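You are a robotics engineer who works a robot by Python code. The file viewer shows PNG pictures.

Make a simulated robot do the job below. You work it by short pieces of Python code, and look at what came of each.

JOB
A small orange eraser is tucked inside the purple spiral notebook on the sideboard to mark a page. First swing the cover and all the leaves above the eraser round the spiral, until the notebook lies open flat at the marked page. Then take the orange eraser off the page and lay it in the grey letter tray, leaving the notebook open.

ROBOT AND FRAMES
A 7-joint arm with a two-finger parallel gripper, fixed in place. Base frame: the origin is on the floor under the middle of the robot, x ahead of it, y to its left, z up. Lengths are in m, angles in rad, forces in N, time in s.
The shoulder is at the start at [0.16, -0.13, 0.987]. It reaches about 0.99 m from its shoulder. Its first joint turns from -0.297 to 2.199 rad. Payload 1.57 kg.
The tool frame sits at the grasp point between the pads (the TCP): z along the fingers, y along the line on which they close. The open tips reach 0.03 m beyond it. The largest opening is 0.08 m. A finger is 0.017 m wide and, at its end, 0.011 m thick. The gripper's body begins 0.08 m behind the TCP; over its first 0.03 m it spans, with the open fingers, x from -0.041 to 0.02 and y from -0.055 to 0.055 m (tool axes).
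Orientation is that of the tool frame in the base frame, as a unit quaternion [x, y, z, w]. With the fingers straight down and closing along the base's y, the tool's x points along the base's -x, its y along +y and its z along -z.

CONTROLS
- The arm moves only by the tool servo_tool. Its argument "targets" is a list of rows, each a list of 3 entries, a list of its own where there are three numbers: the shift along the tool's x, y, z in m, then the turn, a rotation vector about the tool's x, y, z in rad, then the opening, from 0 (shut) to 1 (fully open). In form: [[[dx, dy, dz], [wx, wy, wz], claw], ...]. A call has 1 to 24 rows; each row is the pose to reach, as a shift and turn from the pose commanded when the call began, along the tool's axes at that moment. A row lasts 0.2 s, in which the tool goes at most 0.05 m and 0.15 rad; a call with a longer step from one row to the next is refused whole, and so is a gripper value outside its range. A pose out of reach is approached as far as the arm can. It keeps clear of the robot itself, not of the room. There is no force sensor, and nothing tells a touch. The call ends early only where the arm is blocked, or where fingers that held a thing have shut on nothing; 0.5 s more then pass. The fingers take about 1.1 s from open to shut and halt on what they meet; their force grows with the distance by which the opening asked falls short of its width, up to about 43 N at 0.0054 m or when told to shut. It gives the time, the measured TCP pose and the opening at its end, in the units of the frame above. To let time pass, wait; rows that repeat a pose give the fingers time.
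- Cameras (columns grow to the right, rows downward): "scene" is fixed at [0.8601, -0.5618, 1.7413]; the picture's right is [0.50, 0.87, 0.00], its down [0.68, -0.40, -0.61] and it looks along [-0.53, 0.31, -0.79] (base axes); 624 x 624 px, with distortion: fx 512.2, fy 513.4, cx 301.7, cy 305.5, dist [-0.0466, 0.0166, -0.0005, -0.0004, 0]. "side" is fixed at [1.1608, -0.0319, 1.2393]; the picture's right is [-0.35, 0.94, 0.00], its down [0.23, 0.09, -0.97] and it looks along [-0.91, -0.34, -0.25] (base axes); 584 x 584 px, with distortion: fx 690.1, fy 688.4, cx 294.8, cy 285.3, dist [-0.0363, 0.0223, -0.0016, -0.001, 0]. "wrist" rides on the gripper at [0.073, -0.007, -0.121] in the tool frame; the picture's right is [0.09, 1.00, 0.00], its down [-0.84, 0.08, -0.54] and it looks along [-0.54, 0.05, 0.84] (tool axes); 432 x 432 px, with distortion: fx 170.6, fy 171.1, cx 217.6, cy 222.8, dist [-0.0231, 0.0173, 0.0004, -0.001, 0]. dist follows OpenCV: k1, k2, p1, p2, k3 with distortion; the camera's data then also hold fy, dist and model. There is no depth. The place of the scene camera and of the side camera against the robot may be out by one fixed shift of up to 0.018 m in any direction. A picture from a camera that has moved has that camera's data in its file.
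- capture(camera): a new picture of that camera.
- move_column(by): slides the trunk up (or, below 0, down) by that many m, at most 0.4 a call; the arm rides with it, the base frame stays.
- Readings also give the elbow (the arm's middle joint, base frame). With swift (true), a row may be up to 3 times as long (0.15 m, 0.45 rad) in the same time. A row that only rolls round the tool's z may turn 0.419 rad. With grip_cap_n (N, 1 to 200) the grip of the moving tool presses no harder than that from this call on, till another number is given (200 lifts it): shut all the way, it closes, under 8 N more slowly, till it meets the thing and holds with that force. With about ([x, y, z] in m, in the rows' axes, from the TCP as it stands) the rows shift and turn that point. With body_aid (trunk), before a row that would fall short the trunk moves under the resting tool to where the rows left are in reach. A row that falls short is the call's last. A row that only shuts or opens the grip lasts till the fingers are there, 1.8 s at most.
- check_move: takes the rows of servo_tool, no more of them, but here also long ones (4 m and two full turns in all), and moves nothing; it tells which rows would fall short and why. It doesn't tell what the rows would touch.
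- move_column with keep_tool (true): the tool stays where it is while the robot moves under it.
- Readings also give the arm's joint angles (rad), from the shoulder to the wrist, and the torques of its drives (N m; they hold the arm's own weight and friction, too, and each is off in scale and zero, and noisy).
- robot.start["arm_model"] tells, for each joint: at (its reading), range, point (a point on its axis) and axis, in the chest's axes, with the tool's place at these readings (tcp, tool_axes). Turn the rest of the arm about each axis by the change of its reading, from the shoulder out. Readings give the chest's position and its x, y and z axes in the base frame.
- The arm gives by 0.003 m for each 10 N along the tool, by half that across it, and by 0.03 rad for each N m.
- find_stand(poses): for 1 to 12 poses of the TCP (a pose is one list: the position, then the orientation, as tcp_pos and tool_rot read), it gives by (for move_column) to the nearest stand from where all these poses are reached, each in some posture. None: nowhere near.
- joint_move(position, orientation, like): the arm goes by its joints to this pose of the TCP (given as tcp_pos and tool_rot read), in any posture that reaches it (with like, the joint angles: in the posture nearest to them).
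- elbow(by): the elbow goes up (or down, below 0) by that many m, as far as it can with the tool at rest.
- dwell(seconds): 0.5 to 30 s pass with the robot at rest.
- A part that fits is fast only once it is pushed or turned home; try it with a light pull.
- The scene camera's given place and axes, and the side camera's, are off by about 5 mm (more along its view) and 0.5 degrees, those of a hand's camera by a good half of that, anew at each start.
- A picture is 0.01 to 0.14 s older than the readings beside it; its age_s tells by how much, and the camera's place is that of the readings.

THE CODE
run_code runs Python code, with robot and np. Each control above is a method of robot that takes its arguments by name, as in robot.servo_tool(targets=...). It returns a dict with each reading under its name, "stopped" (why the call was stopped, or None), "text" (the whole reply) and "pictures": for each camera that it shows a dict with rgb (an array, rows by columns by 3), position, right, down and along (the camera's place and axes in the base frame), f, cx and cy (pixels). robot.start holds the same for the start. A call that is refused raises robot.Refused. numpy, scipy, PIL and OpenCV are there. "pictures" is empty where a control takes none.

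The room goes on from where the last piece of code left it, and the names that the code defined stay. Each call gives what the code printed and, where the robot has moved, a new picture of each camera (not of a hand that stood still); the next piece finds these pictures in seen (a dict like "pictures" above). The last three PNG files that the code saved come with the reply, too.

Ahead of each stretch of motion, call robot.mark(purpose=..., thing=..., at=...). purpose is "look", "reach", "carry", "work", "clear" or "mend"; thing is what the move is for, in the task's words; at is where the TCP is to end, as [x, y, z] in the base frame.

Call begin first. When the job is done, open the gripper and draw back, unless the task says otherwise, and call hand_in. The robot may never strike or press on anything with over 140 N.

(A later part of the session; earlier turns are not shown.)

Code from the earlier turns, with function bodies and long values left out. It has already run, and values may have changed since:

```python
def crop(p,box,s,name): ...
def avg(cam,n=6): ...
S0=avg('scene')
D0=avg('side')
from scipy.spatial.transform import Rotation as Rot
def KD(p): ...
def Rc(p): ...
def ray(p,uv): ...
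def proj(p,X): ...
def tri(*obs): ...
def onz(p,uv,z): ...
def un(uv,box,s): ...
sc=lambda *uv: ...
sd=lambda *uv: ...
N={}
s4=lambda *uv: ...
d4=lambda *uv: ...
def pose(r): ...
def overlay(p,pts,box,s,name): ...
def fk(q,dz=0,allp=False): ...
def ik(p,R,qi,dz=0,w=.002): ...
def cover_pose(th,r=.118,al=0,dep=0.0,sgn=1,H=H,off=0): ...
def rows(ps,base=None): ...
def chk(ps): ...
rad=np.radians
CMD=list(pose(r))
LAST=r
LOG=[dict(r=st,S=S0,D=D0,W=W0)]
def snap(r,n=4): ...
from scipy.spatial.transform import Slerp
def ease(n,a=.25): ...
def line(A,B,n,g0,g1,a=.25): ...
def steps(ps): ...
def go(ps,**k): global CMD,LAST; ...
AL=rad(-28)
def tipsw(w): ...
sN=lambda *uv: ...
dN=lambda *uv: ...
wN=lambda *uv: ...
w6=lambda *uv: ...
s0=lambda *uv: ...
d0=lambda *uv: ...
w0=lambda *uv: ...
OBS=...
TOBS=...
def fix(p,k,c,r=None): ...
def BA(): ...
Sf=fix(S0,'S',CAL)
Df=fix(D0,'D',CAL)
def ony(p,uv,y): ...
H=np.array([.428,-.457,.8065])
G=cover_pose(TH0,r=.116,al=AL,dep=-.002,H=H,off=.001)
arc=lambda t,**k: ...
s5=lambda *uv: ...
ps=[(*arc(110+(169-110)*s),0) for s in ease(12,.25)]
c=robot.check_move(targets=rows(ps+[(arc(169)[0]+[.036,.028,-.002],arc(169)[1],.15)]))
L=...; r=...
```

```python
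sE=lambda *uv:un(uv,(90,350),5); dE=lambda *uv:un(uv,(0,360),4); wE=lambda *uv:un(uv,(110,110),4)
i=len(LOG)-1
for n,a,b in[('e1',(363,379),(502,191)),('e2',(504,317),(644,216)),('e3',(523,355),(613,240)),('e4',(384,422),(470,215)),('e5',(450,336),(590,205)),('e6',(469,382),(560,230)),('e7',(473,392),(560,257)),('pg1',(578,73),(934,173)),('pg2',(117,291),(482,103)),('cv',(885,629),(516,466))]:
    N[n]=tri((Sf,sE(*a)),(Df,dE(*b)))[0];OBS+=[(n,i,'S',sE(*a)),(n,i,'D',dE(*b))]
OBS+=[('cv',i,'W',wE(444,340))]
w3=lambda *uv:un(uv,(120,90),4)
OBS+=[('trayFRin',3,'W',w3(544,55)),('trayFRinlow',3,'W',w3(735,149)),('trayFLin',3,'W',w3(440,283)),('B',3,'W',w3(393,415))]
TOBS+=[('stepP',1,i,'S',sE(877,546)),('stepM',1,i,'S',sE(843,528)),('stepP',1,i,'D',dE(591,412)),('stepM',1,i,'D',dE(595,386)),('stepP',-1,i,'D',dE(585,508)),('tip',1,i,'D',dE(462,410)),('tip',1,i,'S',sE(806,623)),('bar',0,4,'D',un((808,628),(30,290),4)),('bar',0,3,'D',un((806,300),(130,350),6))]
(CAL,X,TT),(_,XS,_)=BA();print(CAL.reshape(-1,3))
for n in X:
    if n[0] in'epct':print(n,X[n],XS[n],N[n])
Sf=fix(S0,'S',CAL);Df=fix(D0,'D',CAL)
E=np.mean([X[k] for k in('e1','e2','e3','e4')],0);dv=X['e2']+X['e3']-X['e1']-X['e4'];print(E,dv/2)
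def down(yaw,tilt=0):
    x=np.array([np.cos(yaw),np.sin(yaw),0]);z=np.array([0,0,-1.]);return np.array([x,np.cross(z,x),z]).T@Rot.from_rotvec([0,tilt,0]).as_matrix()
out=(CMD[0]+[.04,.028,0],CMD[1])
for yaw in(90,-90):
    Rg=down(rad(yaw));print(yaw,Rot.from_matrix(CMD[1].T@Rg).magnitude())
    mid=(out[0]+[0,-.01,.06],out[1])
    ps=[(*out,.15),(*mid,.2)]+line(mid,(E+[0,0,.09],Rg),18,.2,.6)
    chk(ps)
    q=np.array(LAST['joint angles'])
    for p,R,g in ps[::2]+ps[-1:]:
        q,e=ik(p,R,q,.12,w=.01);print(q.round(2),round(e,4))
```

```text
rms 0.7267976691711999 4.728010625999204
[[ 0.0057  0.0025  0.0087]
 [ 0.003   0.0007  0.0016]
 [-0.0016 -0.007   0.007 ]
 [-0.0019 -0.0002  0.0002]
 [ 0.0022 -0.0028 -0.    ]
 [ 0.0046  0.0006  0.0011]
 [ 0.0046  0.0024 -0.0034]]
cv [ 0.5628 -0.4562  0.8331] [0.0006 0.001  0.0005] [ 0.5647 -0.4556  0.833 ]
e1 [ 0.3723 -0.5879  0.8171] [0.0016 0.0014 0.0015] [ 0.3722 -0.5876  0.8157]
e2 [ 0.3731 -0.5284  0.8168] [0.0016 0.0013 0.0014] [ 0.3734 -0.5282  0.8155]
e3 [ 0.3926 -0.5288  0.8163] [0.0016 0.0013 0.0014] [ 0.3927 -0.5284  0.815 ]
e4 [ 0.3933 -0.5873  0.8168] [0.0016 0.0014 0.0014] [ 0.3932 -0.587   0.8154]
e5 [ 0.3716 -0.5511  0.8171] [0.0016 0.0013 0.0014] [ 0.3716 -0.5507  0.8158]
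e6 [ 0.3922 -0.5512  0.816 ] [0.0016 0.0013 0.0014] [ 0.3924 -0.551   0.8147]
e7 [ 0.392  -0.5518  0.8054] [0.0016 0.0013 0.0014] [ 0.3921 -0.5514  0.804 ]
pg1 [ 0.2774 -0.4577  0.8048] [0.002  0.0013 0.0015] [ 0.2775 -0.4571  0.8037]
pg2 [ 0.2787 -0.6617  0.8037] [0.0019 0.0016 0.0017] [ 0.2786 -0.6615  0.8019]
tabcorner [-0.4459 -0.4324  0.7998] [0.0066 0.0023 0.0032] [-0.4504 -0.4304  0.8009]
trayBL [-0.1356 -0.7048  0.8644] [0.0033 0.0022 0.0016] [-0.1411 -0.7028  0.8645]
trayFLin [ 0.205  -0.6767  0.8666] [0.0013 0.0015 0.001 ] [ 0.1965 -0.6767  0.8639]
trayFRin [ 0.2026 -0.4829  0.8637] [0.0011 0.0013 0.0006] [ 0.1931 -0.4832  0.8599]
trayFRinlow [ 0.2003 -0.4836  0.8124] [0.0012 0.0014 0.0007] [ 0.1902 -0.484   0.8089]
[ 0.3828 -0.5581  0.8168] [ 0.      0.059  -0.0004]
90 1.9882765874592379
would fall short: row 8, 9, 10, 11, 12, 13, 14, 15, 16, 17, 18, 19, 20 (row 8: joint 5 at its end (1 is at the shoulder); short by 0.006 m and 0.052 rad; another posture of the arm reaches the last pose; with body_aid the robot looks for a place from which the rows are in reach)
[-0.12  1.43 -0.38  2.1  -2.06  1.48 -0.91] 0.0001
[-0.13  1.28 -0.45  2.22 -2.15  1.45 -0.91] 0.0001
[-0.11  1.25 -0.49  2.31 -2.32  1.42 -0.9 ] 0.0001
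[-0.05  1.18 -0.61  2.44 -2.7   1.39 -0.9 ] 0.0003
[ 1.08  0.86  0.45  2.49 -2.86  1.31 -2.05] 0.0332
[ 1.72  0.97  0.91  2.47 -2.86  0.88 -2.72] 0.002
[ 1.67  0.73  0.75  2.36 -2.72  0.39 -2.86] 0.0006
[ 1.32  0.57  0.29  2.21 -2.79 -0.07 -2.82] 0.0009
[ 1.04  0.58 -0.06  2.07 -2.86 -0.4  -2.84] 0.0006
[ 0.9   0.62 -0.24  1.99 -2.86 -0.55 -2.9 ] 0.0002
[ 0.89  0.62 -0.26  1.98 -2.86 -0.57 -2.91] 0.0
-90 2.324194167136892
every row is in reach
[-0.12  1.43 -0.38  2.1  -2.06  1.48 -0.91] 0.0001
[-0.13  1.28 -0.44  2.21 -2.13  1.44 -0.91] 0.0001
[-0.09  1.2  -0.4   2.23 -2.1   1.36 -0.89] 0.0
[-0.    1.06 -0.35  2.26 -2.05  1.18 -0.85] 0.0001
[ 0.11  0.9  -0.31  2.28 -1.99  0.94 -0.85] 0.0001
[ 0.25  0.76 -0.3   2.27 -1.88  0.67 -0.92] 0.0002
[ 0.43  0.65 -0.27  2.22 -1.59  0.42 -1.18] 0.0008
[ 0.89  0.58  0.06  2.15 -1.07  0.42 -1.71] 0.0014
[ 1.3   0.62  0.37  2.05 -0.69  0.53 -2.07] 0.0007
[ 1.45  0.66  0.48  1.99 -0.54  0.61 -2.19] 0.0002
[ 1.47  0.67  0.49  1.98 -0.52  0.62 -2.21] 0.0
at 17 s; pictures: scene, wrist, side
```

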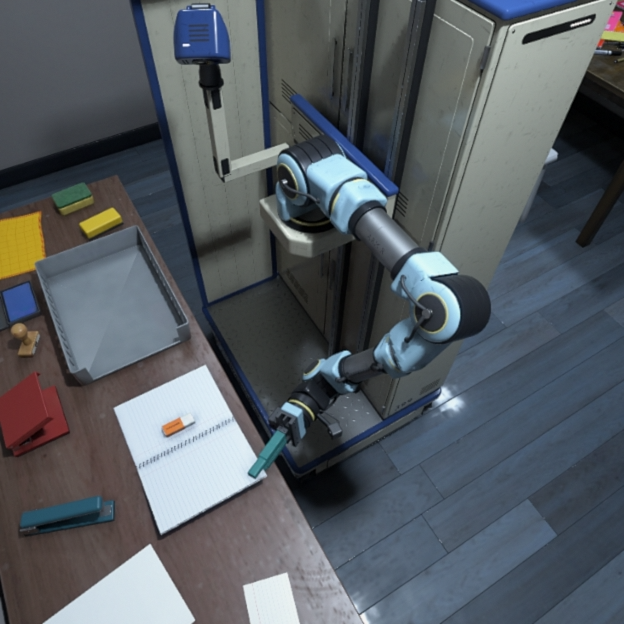

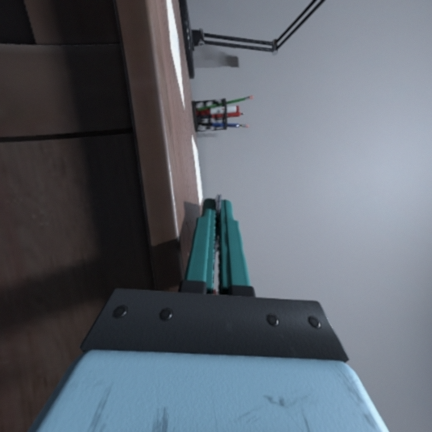

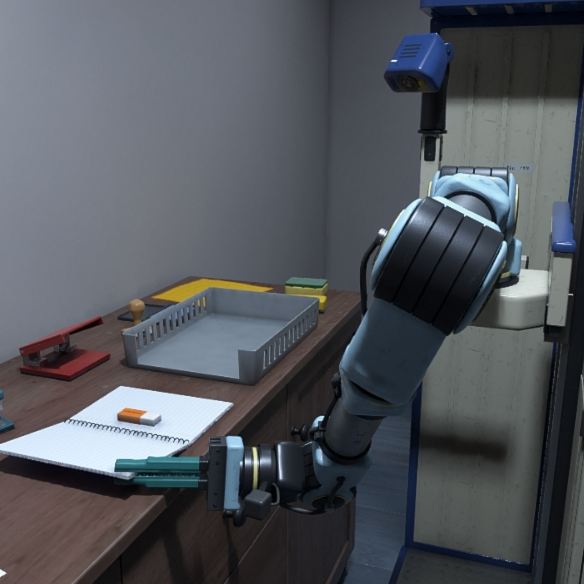

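```python
a=(CMD[0]+[0,0,.002],CMD[1]);out=(CMD[0]+[.04,.028,-.003],CMD[1])
ps=[(*a,.15),(*a,.15)]+line(a,out,6,.15,.15)
c=robot.check_move(targets=rows(ps));print(c['text'])
if 'every row' in c['text']:
    robot.mark(purpose='clear',thing='cover and leaves of the notebook',at=out[0].tolist())
    r=go(ps[:2])
    if r['gripper_width']>.009:r=go(ps[2:])
    L=snap(r);crop(L['D'],(0,360,290,560),4,'b.png');crop(L['S'],(90,350,320,560),5,'c.png')
```

```text
every row is in reach
time_s: 17.3
tcp_pos: [0.5409, -0.4554, 0.8293]
tool_rot: [0.669, 0.108, 0.237, 0.697]
gripper_width: 0.0123
joint angles: [-0.073, 1.464, -0.428, 2.173, -2.128, 1.522, -0.78]
joint torques: [-0.27, -17.63, -6.69, 3.97, 1.02, 0.6, -0.09]
elbow: [0.5645, -0.1153, 1.1185]
joints allow a turn about the tool's z of: [4.189, -2.269]
trunk travel left (down, up): [-0.682, 0.108]
chest position: [0.1618, -0.0006, 1.1094]
chest axes: [[1.0, 0.0, -0.0006], [0.0, 1.0, -0.0001], [0.0006, 0.0001, 1.0]]
err [-0.0012 -0.0004 -0.0004] [0.0051 0.0052 0.0066]
time_s: 18.8
tcp_pos: [0.5814, -0.4287, 0.8255]
tool_rot: [0.668, 0.108, 0.237, 0.697]
gripper_width: 0.0122
joint angles: [-0.072, 1.41, -0.342, 2.1, -2.091, 1.531, -0.93]
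joint torques: [-0.74, -18.72, -6.0, 3.2, 0.67, 0.66, -0.05]
elbow: [0.5639, -0.1127, 1.1348]
joints allow a turn about the tool's z of: [4.363, -2.094]
trunk travel left (down, up): [-0.682, 0.108]
chest position: [0.1622, 0.0002, 1.1068]
chest axes: [[1.0, -0.0001, -0.0006], [0.0001, 1.0, -0.0001], [0.0006, 0.0001, 1.0]]
err [-0.0007 -0.0017  0.0008] [0.0037 0.0048 0.0068]
at 19 s; pictures: scene, wrist, side, b.png, c.png
```

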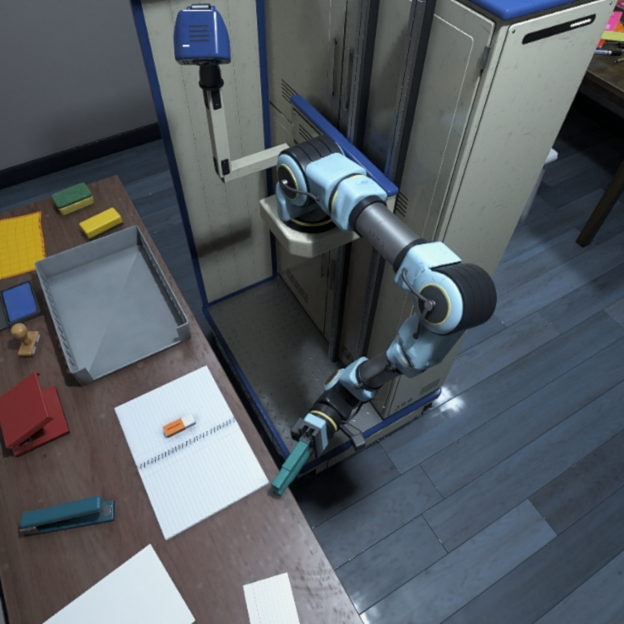

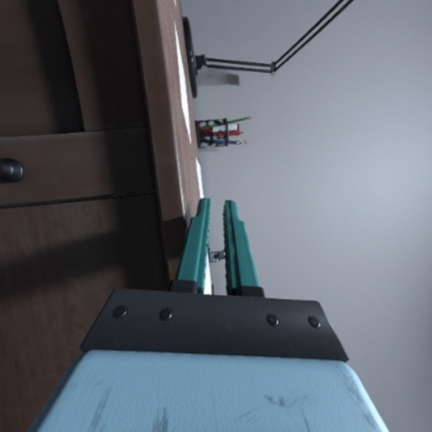

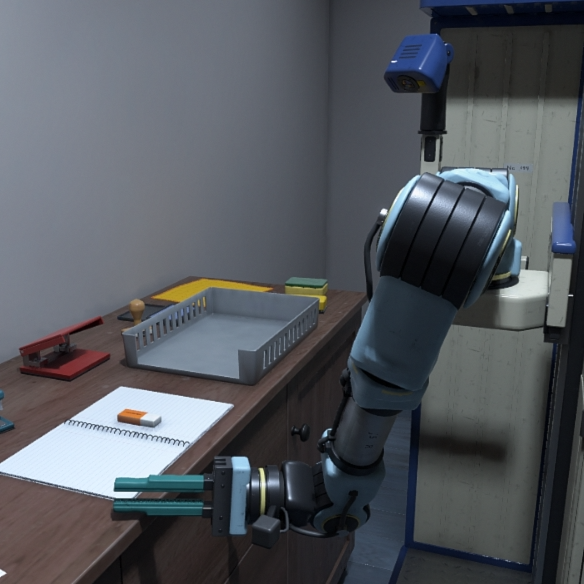

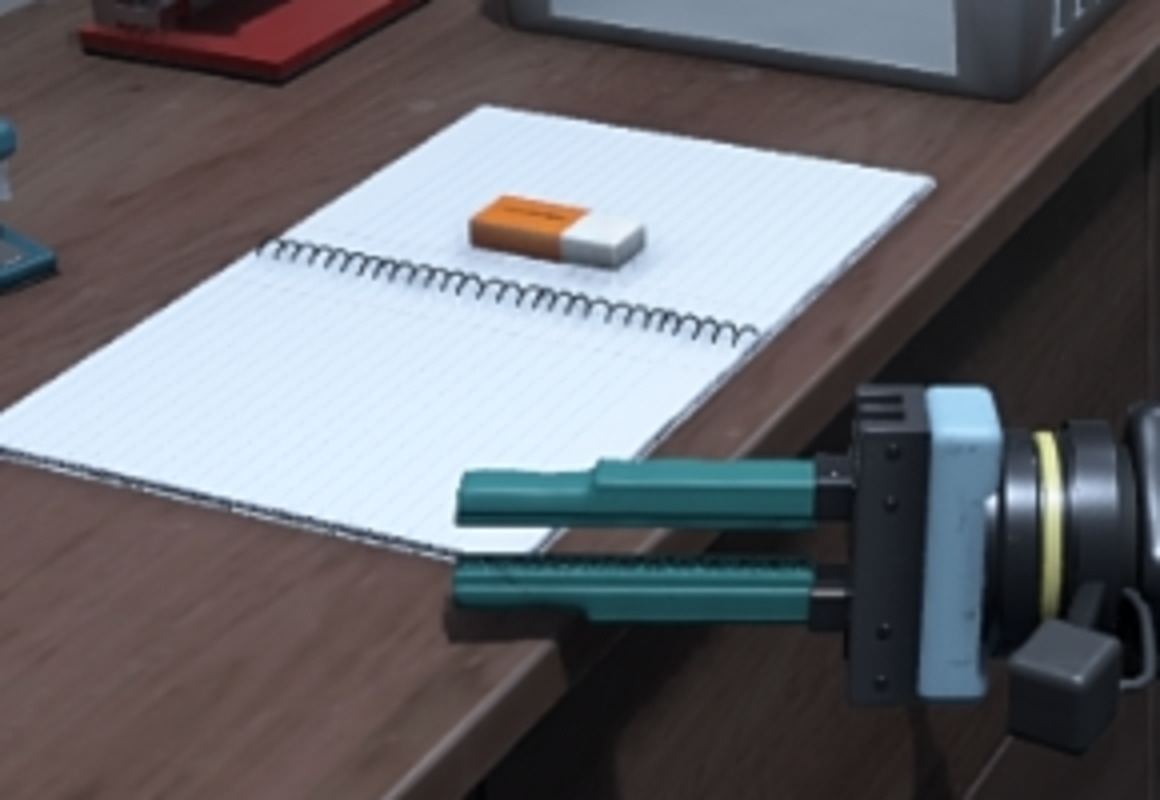

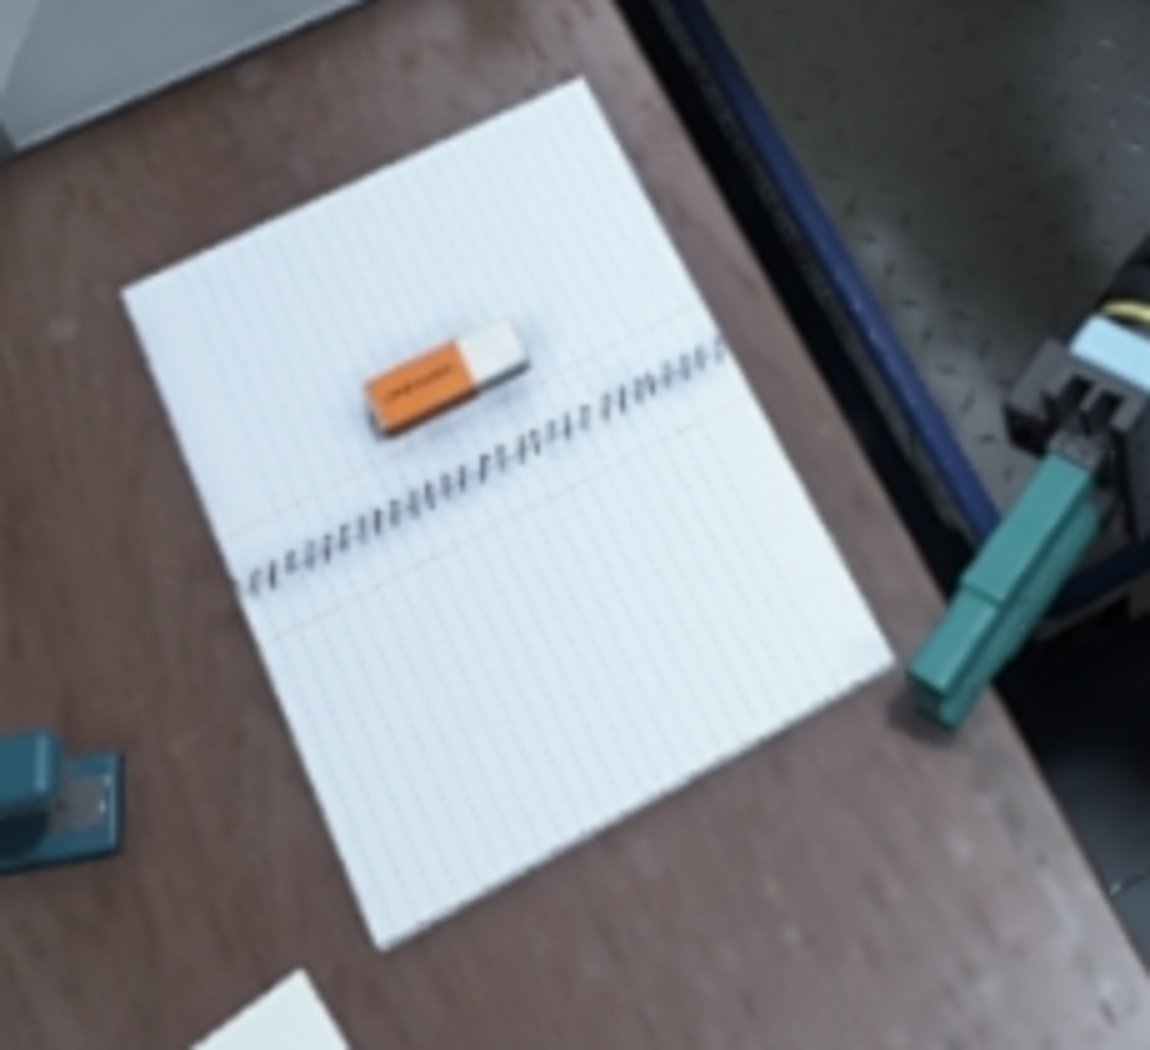

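```python
Es=[tri((Sf,sE(*a)),(Df,dE(*b)))[0] for a,b in[((367,382),(502,194)),((509,320),(646,221)),((528,357),(615,245)),((388,425),(470,219))]]
E=np.mean(Es,0);print(E)
Rg=down(rad(-90));hov=np.array([E[0],E[1],.875])
def bez(P,s): P=np.array(P);return (1-s)**3*P[0]+3*s*(1-s)**2*P[1]+3*s*s*(1-s)*P[2]+s**3*P[3]
sl=Slerp([0,1],Rot.from_matrix([CMD[1],Rg]))
B=[CMD[0],CMD[0]+[0,-.01,.11],hov+[.02,0,.08],hov]
ps=[(bez(B,s),sl(min(s,1)).as_matrix(),.15+.31*s) for s in ease(21,.2)];print(steps(ps))
body=np.array([[x,y,z] for x in(-.045,.022) for y in(-.055,.055) for z in(-.08,-.12)]+[[.09,y,z] for y in(-.025,.015) for z in(-.11,-.15)]+[[x,y,.03] for x in(-.009,.009) for y in(-.02,.02)])
print([round(min([q[2] for q in p+body@R.T if q[1]<-.415]),3) for p,R,g in ps])
c=robot.check_move(targets=rows(ps));print(c['text'])
if 'every row' in c['text']:
    robot.mark(purpose='reach',thing='orange eraser',at=[E[0],E[1],.837])
    r=go(ps);L=snap(r);crop(L['W'],(130,110,310,300),5,'a.png');crop(L['D'],(70,330,230,460),6,'b.png');crop(L['S'],(120,370,250,480),7,'c.png')
```

```text
[ 0.3842 -0.5569  0.8159]
(np.float64(0.020411779772601196), 0.13834489090100596)
[np.float64(0.808), np.float64(0.814), np.float64(0.823), np.float64(0.835), np.float64(0.848), np.float64(0.859), np.float64(0.868), np.float64(0.875), np.float64(0.881), np.float64(0.885), np.float64(0.887), np.float64(0.888), np.float64(0.887), np.float64(0.884), np.float64(0.879), np.float64(0.873), np.float64(0.865), np.float64(0.857), np.float64(0.851), np.float64(0.846), np.float64(0.845)]
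every row is in reach
time_s: 23.5
tcp_pos: [0.3816, -0.5585, 0.876]
tool_rot: [0.708, -0.706, 0.0, 0.002]
gripper_width: 0.0373
joint angles: [1.381, 0.703, 0.368, 1.986, -0.478, 0.536, -2.25]
joint torques: [-1.13, -17.36, 2.08, -3.08, 0.19, -0.2, -0.04]
elbow: [0.2277, -0.4087, 1.3902]
joints allow a turn about the tool's z of: [6.283, -1.222]
trunk travel left (down, up): [-0.682, 0.108]
chest position: [0.1603, -0.0007, 1.1077]
chest axes: [[1.0, -0.0001, -0.0003], [0.0001, 1.0, 0.0004], [0.0003, -0.0004, 1.0]]
err [-0.0026 -0.0016  0.001 ] [-0.0028  0.0028  0.0028]
at 23 s; pictures: scene, wrist, side, a.png, b.png, c.png
```

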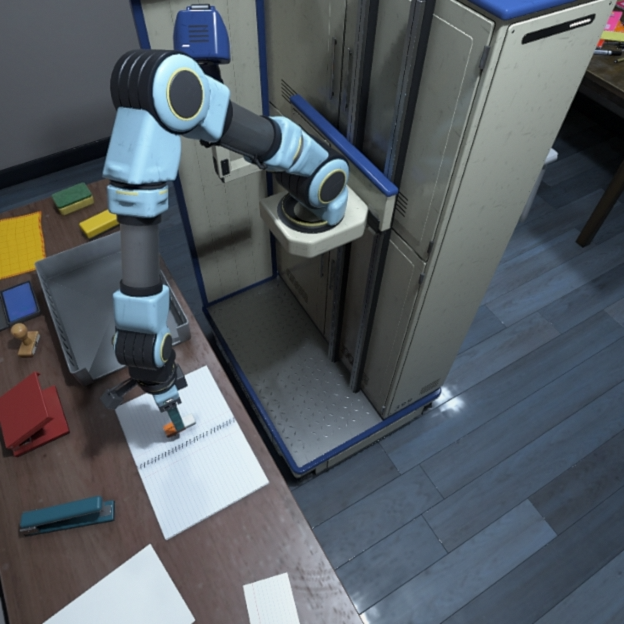

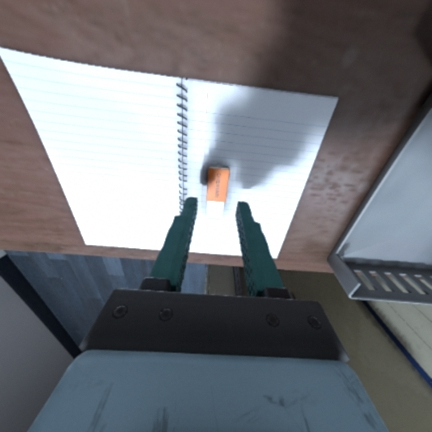

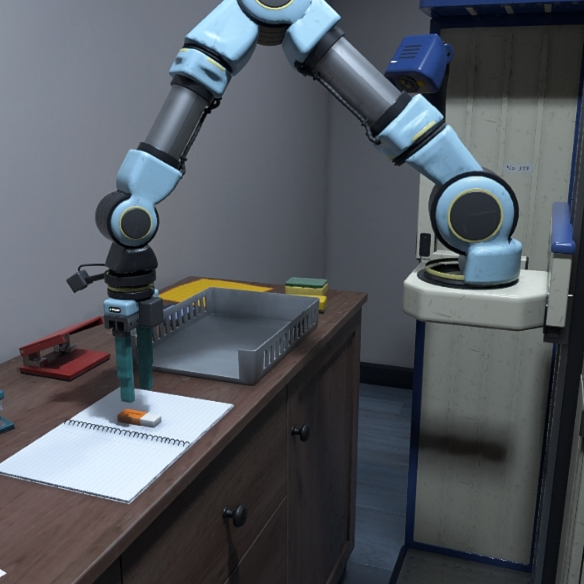

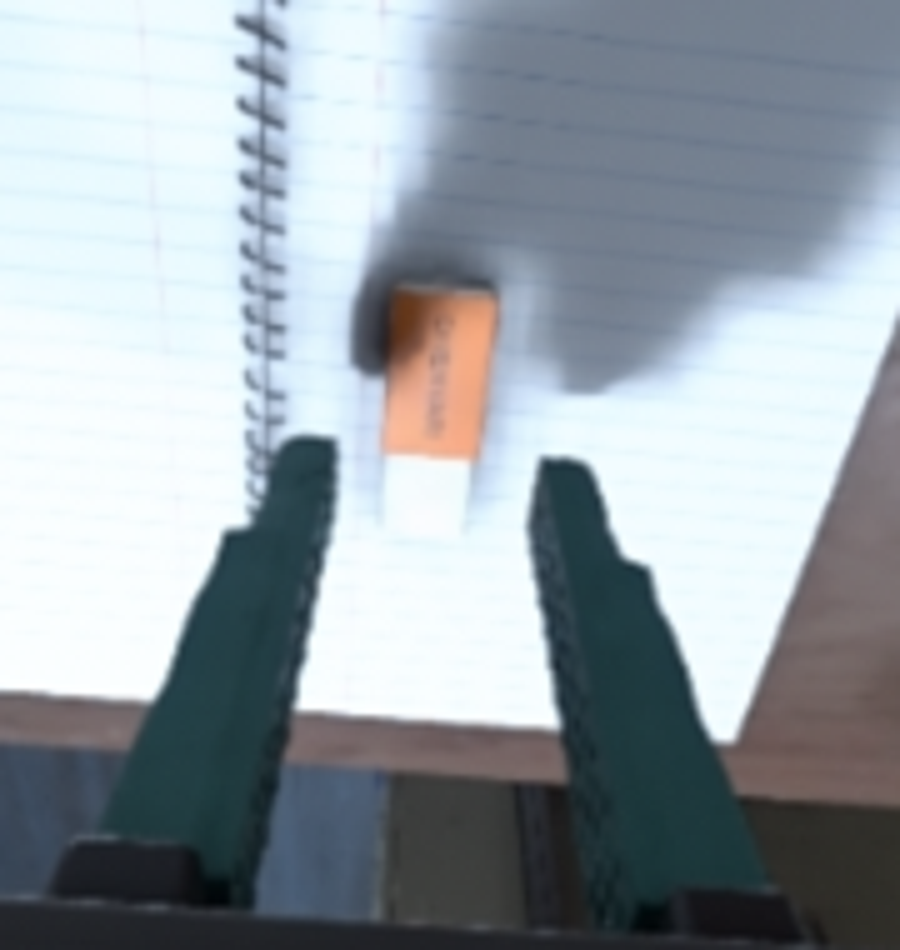

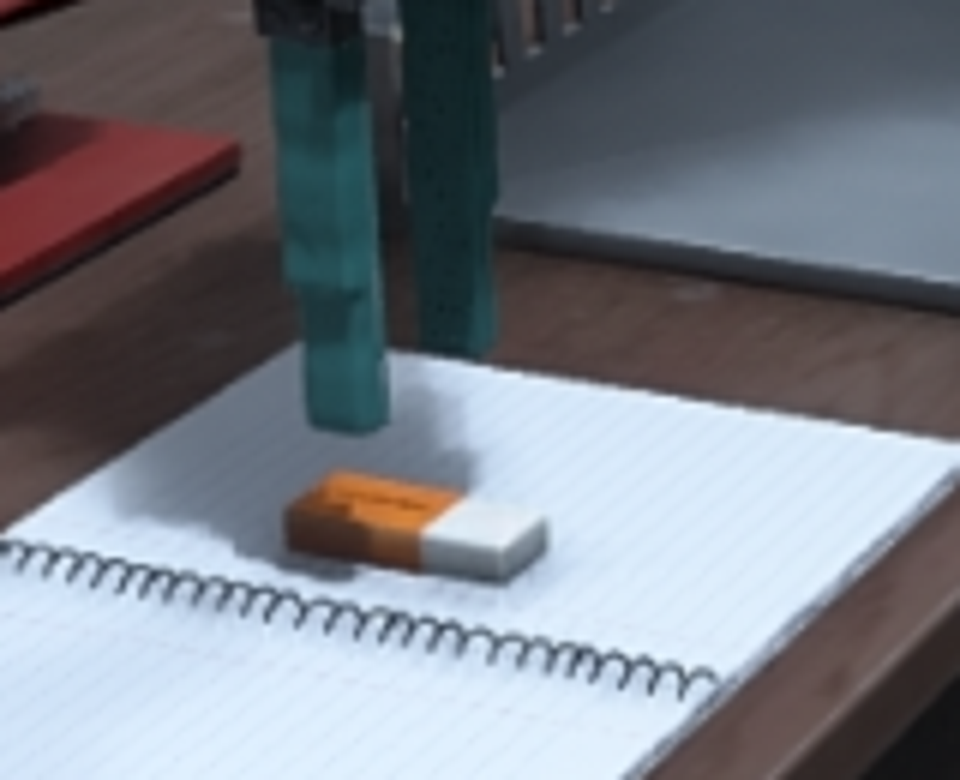

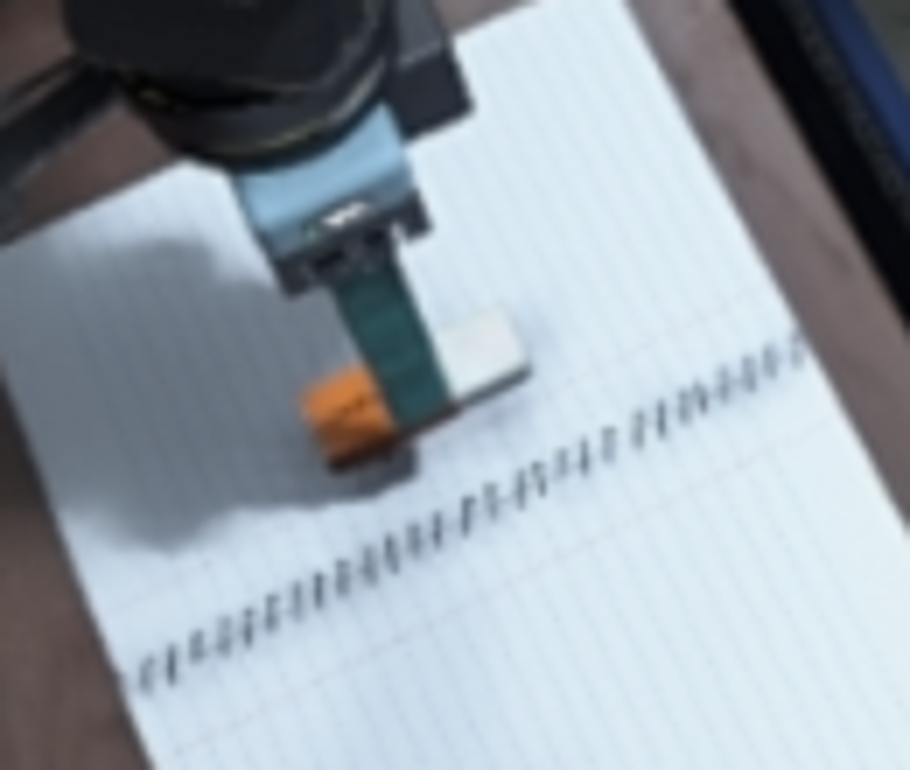

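```python
wH=lambda *uv:un(uv,(130,110),5); dH=lambda *uv:un(uv,(70,330),6)
Wf=fix(L['W'],'W',CAL,L['r']);p,R=pose(L['r'])
for a,b,c in[((497,294),(335,469),(367,382)),((392,288),(285,508),(388,425)),((477,461),(468,493),(455,339)),((383,453),(421,530),(474,386))]:
    print(tri((Wf,wH(*a)),(Df,dH(*b))),tri((Wf,wH(*a)),(Df,dH(*b)),(Sf,sE(*c)))[0])
def onx(p,uv,x):
    o,d=ray(p,uv); return o+d*(x-o[0])/d[0]
print('tip seen',onx(Df,dH(335,433),p[0]+.0186+.009),'model',p+R@[0,-.0276,.03])
print('eraser bottom/top',onx(Df,dH(421,570),.394),onx(Df,dH(421,530),.394))
print('tray floor',tri((Sf,s4(185,436)),(Df,d4(450,213))),onx(Df,d4(600,230),-.133),onx(Sf,s4(370,368),-.133))
crop(L['W'],(310,80,432,320),4,'a.png')
for yaw in(-90,-110,-120):
  chk([(np.array([.384,-.557,.837]),Rg,.46),(np.array([.37,-.557,.90]),Rg,0),(np.array([.08,-.58,.90]),down(rad(yaw)),0),(np.array([.08,-.58,.836]),down(rad(yaw)),0),(np.array([.08,-.58,.98]),down(rad(yaw)),.5)])
```

```text
(array([ 0.3726, -0.5902,  0.8152]), [0.002, 0.002]) [ 0.3728 -0.5887  0.8154]
(array([ 0.3948, -0.5893,  0.8149]), [0.0017, 0.0017]) [ 0.3946 -0.588   0.8153]
(array([ 0.3724, -0.5518,  0.815 ]), [0.0015, 0.0015]) [ 0.3725 -0.5509  0.815 ]
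(array([ 0.3943, -0.5514,  0.815 ]), [0.0017, 0.0017]) [ 0.3944 -0.551   0.815 ]
tip seen [ 0.4092 -0.5613  0.8456] model [ 0.4091 -0.5585  0.8459]
eraser bottom/top [ 0.394  -0.5504  0.8054] [ 0.394  -0.5497  0.816 ]
tray floor (array([-0.1361, -0.7031,  0.8061]), [0.0002, 0.0002]) [-0.133  -0.6118  0.8071] [-0.133  -0.5881  0.8079]
every row is in reach
every row is in reach
every row is in reach
at 23 s; pictures: scene, wrist, side, a.png
```

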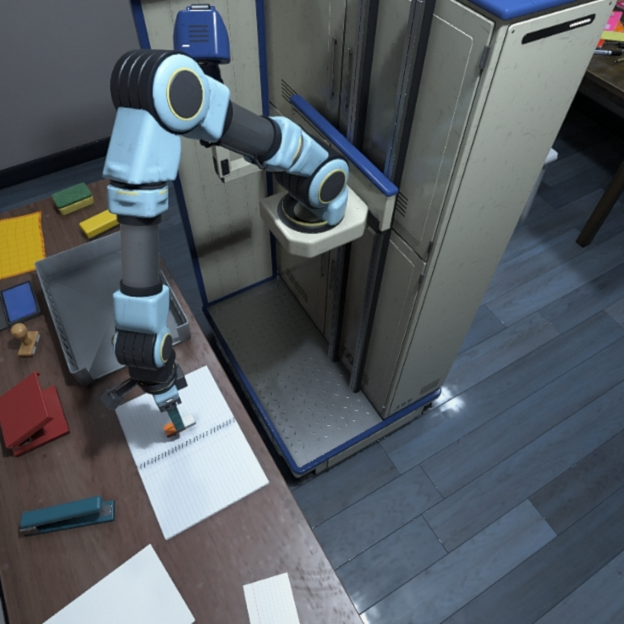

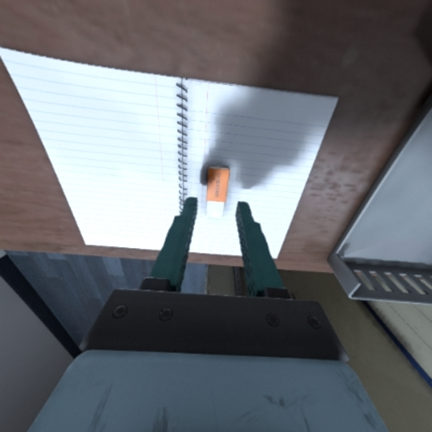

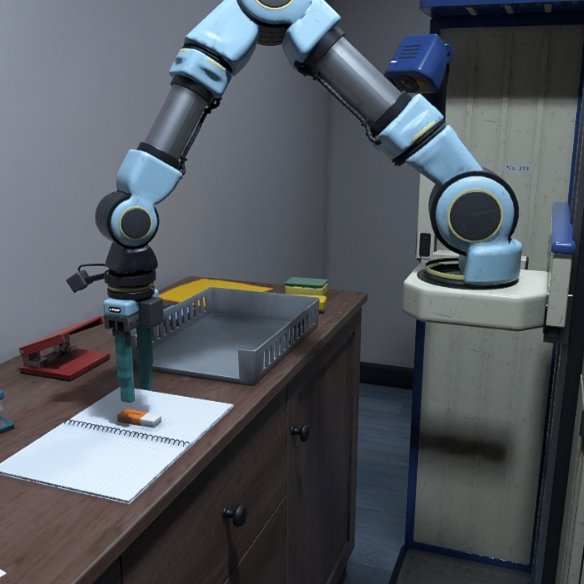

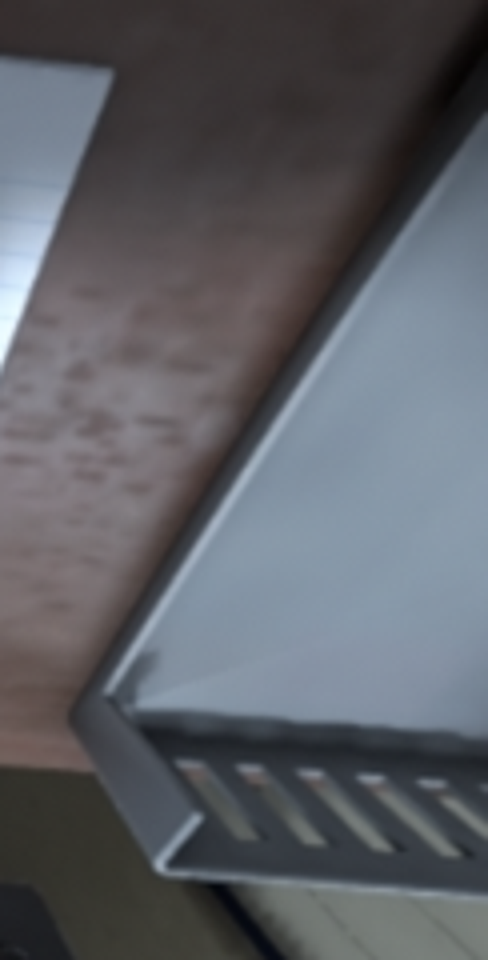

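```python
GE=(np.array([.386,-.556,.8367]),Rg)
robot.mark(purpose='reach',thing='orange eraser',at=GE[0].tolist())
r=go(line(CMD,GE,4,.46,.46)+[(*GE,0)],grip_cap_n=14)
L=snap(r);crop(L['W'],(130,110,310,300),5,'a.png');crop(L['D'],(70,330,230,460),6,'b.png')
```

```text
time_s: 26.1
tcp_pos: [0.3866, -0.5574, 0.8364]
tool_rot: [0.708, -0.706, -0.001, 0.002]
gripper_width: 0.0215
joint angles: [1.333, 0.782, 0.318, 1.974, -0.52, 0.466, -2.206]
joint torques: [-0.23, -17.76, 2.34, -2.62, 0.26, -0.23, -0.01]
elbow: [0.2442, -0.4335, 1.3658]
joints allow a turn about the tool's z of: [6.283, -1.396]
trunk travel left (down, up): [-0.682, 0.108]
chest position: [0.1602, -0.0006, 1.1078]
chest axes: [[1.0, 0.0, -0.0003], [0.0, 1.0, 0.0004], [0.0003, -0.0004, 1.0]]
err [ 0.0006 -0.0014 -0.0003] [-0.0014  0.0042  0.0028]
at 26 s; pictures: scene, wrist, side, a.png, b.png
```

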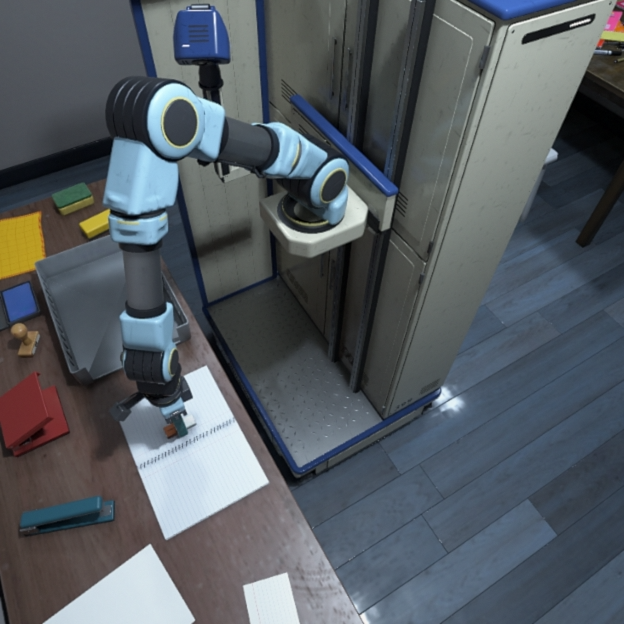

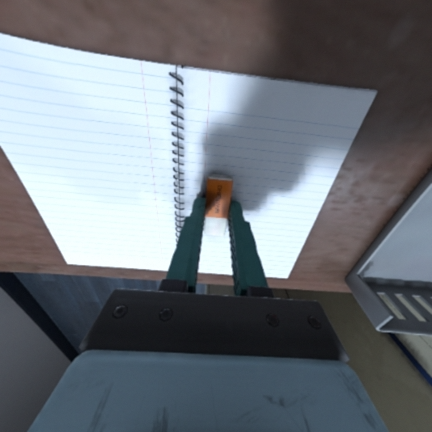

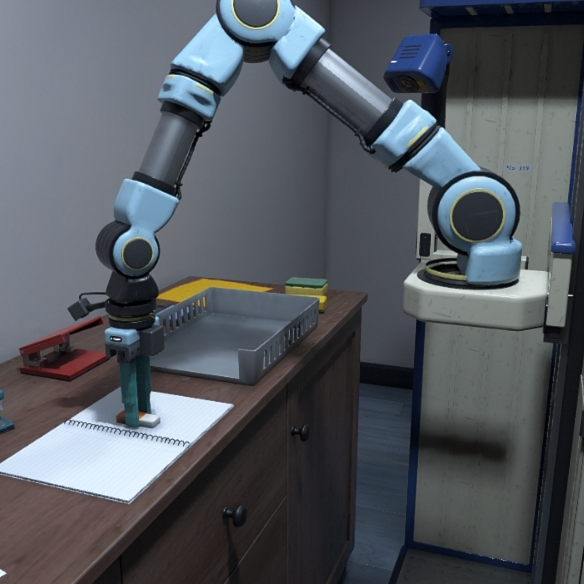

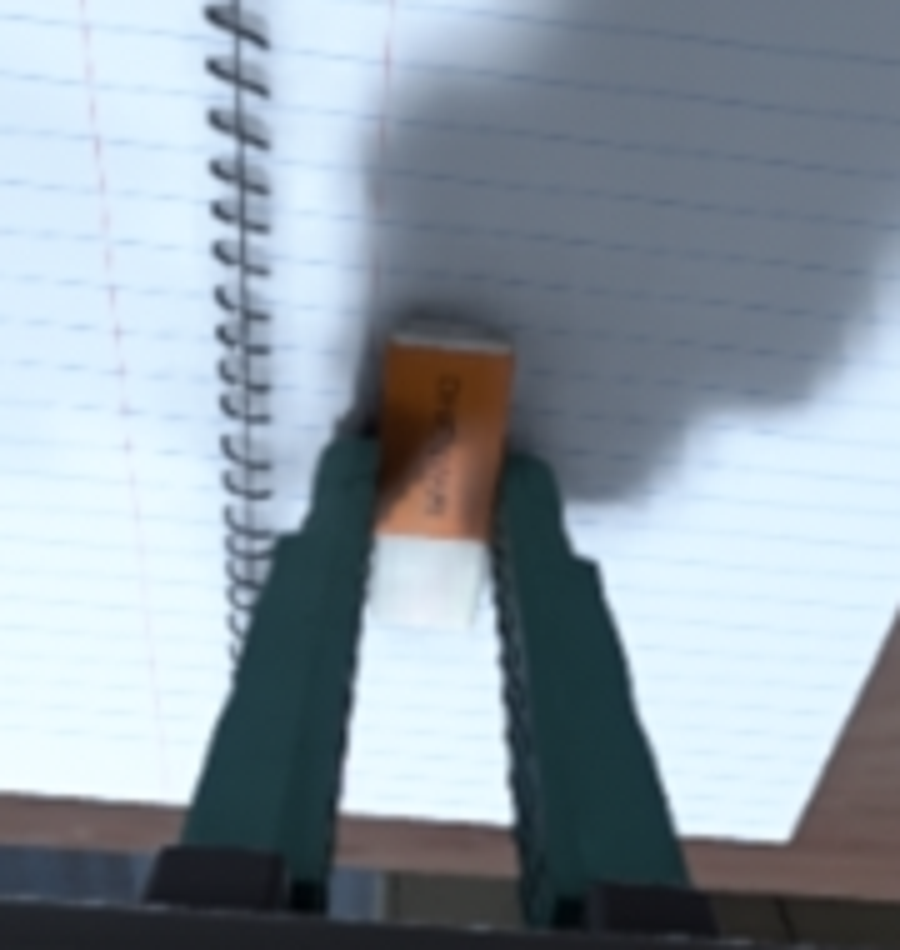

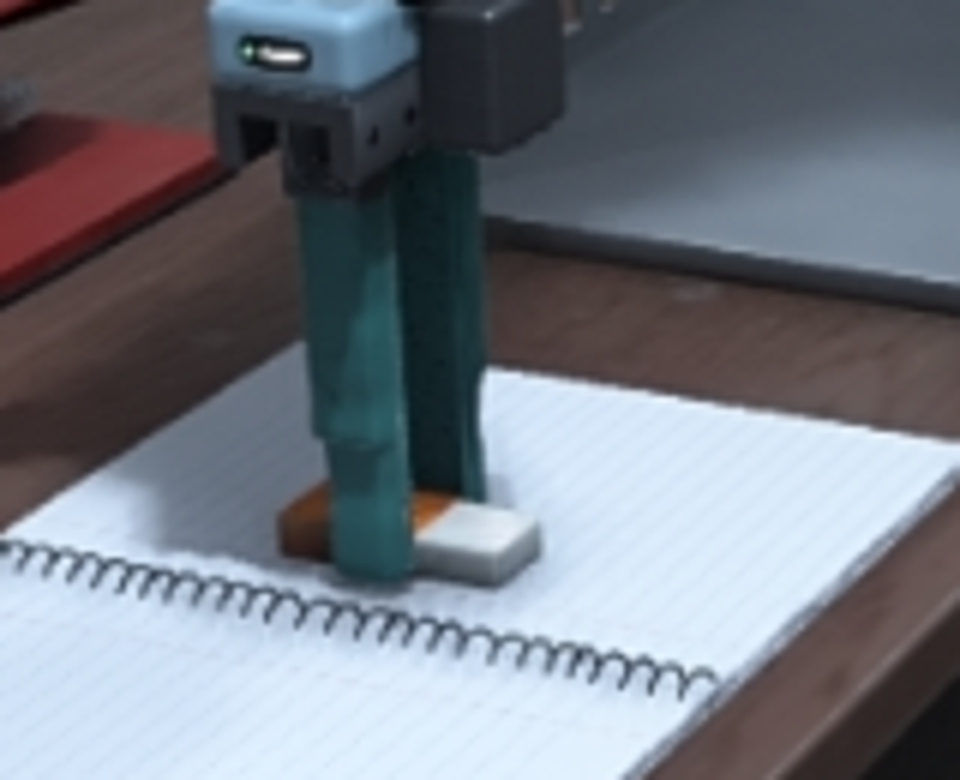

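```python
TR=np.array([.075,-.578,.848]);Rt=down(rad(-100))
sl=Slerp([0,1],Rot.from_matrix([CMD[1],Rt]))
B=[CMD[0],CMD[0]+[0,0,.10],TR+[.0,0,.09],TR]
ps=[(bez(B,s),sl(min(s,1)).as_matrix(),0) for s in ease(16,.2)];print(steps(ps))
c=robot.check_move(targets=rows(ps));print(c['text'])
if 'every row' in c['text']:
    robot.mark(purpose='carry',thing='orange eraser',at=[.075,-.578,.837])
    r=go(ps);L=snap(r);crop(L['W'],(0,0,432,330),3,'a.png');crop(L['D'],(140,280,300,400),6,'b.png');crop(L['S'],(60,260,200,390),6,'c.png')
```

```text
(np.float64(0.03632390172878483), 0.013635384781206022)
every row is in reach
time_s: 29.9
tcp_pos: [0.0739, -0.5804, 0.8492]
tool_rot: [-0.646, 0.763, -0.001, 0.002]
gripper_width: 0.0215
joint angles: [2.026, 0.726, 0.328, 2.058, -0.518, 0.44, -2.704]
joint torques: [-0.67, -17.58, 2.08, -1.75, 0.22, -0.06, -0.08]
elbow: [0.0424, -0.4033, 1.3845]
joints allow a turn about the tool's z of: [6.283, -0.524]
trunk travel left (down, up): [-0.682, 0.108]
chest position: [0.16, -0.0007, 1.1077]
chest axes: [[1.0, -0.0001, -0.0001], [0.0001, 1.0, 0.0005], [0.0001, -0.0005, 1.0]]
err [-0.0011 -0.0024  0.0012] [ 0.001  -0.0044  0.0088]
at 30 s; pictures: scene, wrist, side, a.png, b.png, c.png
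```

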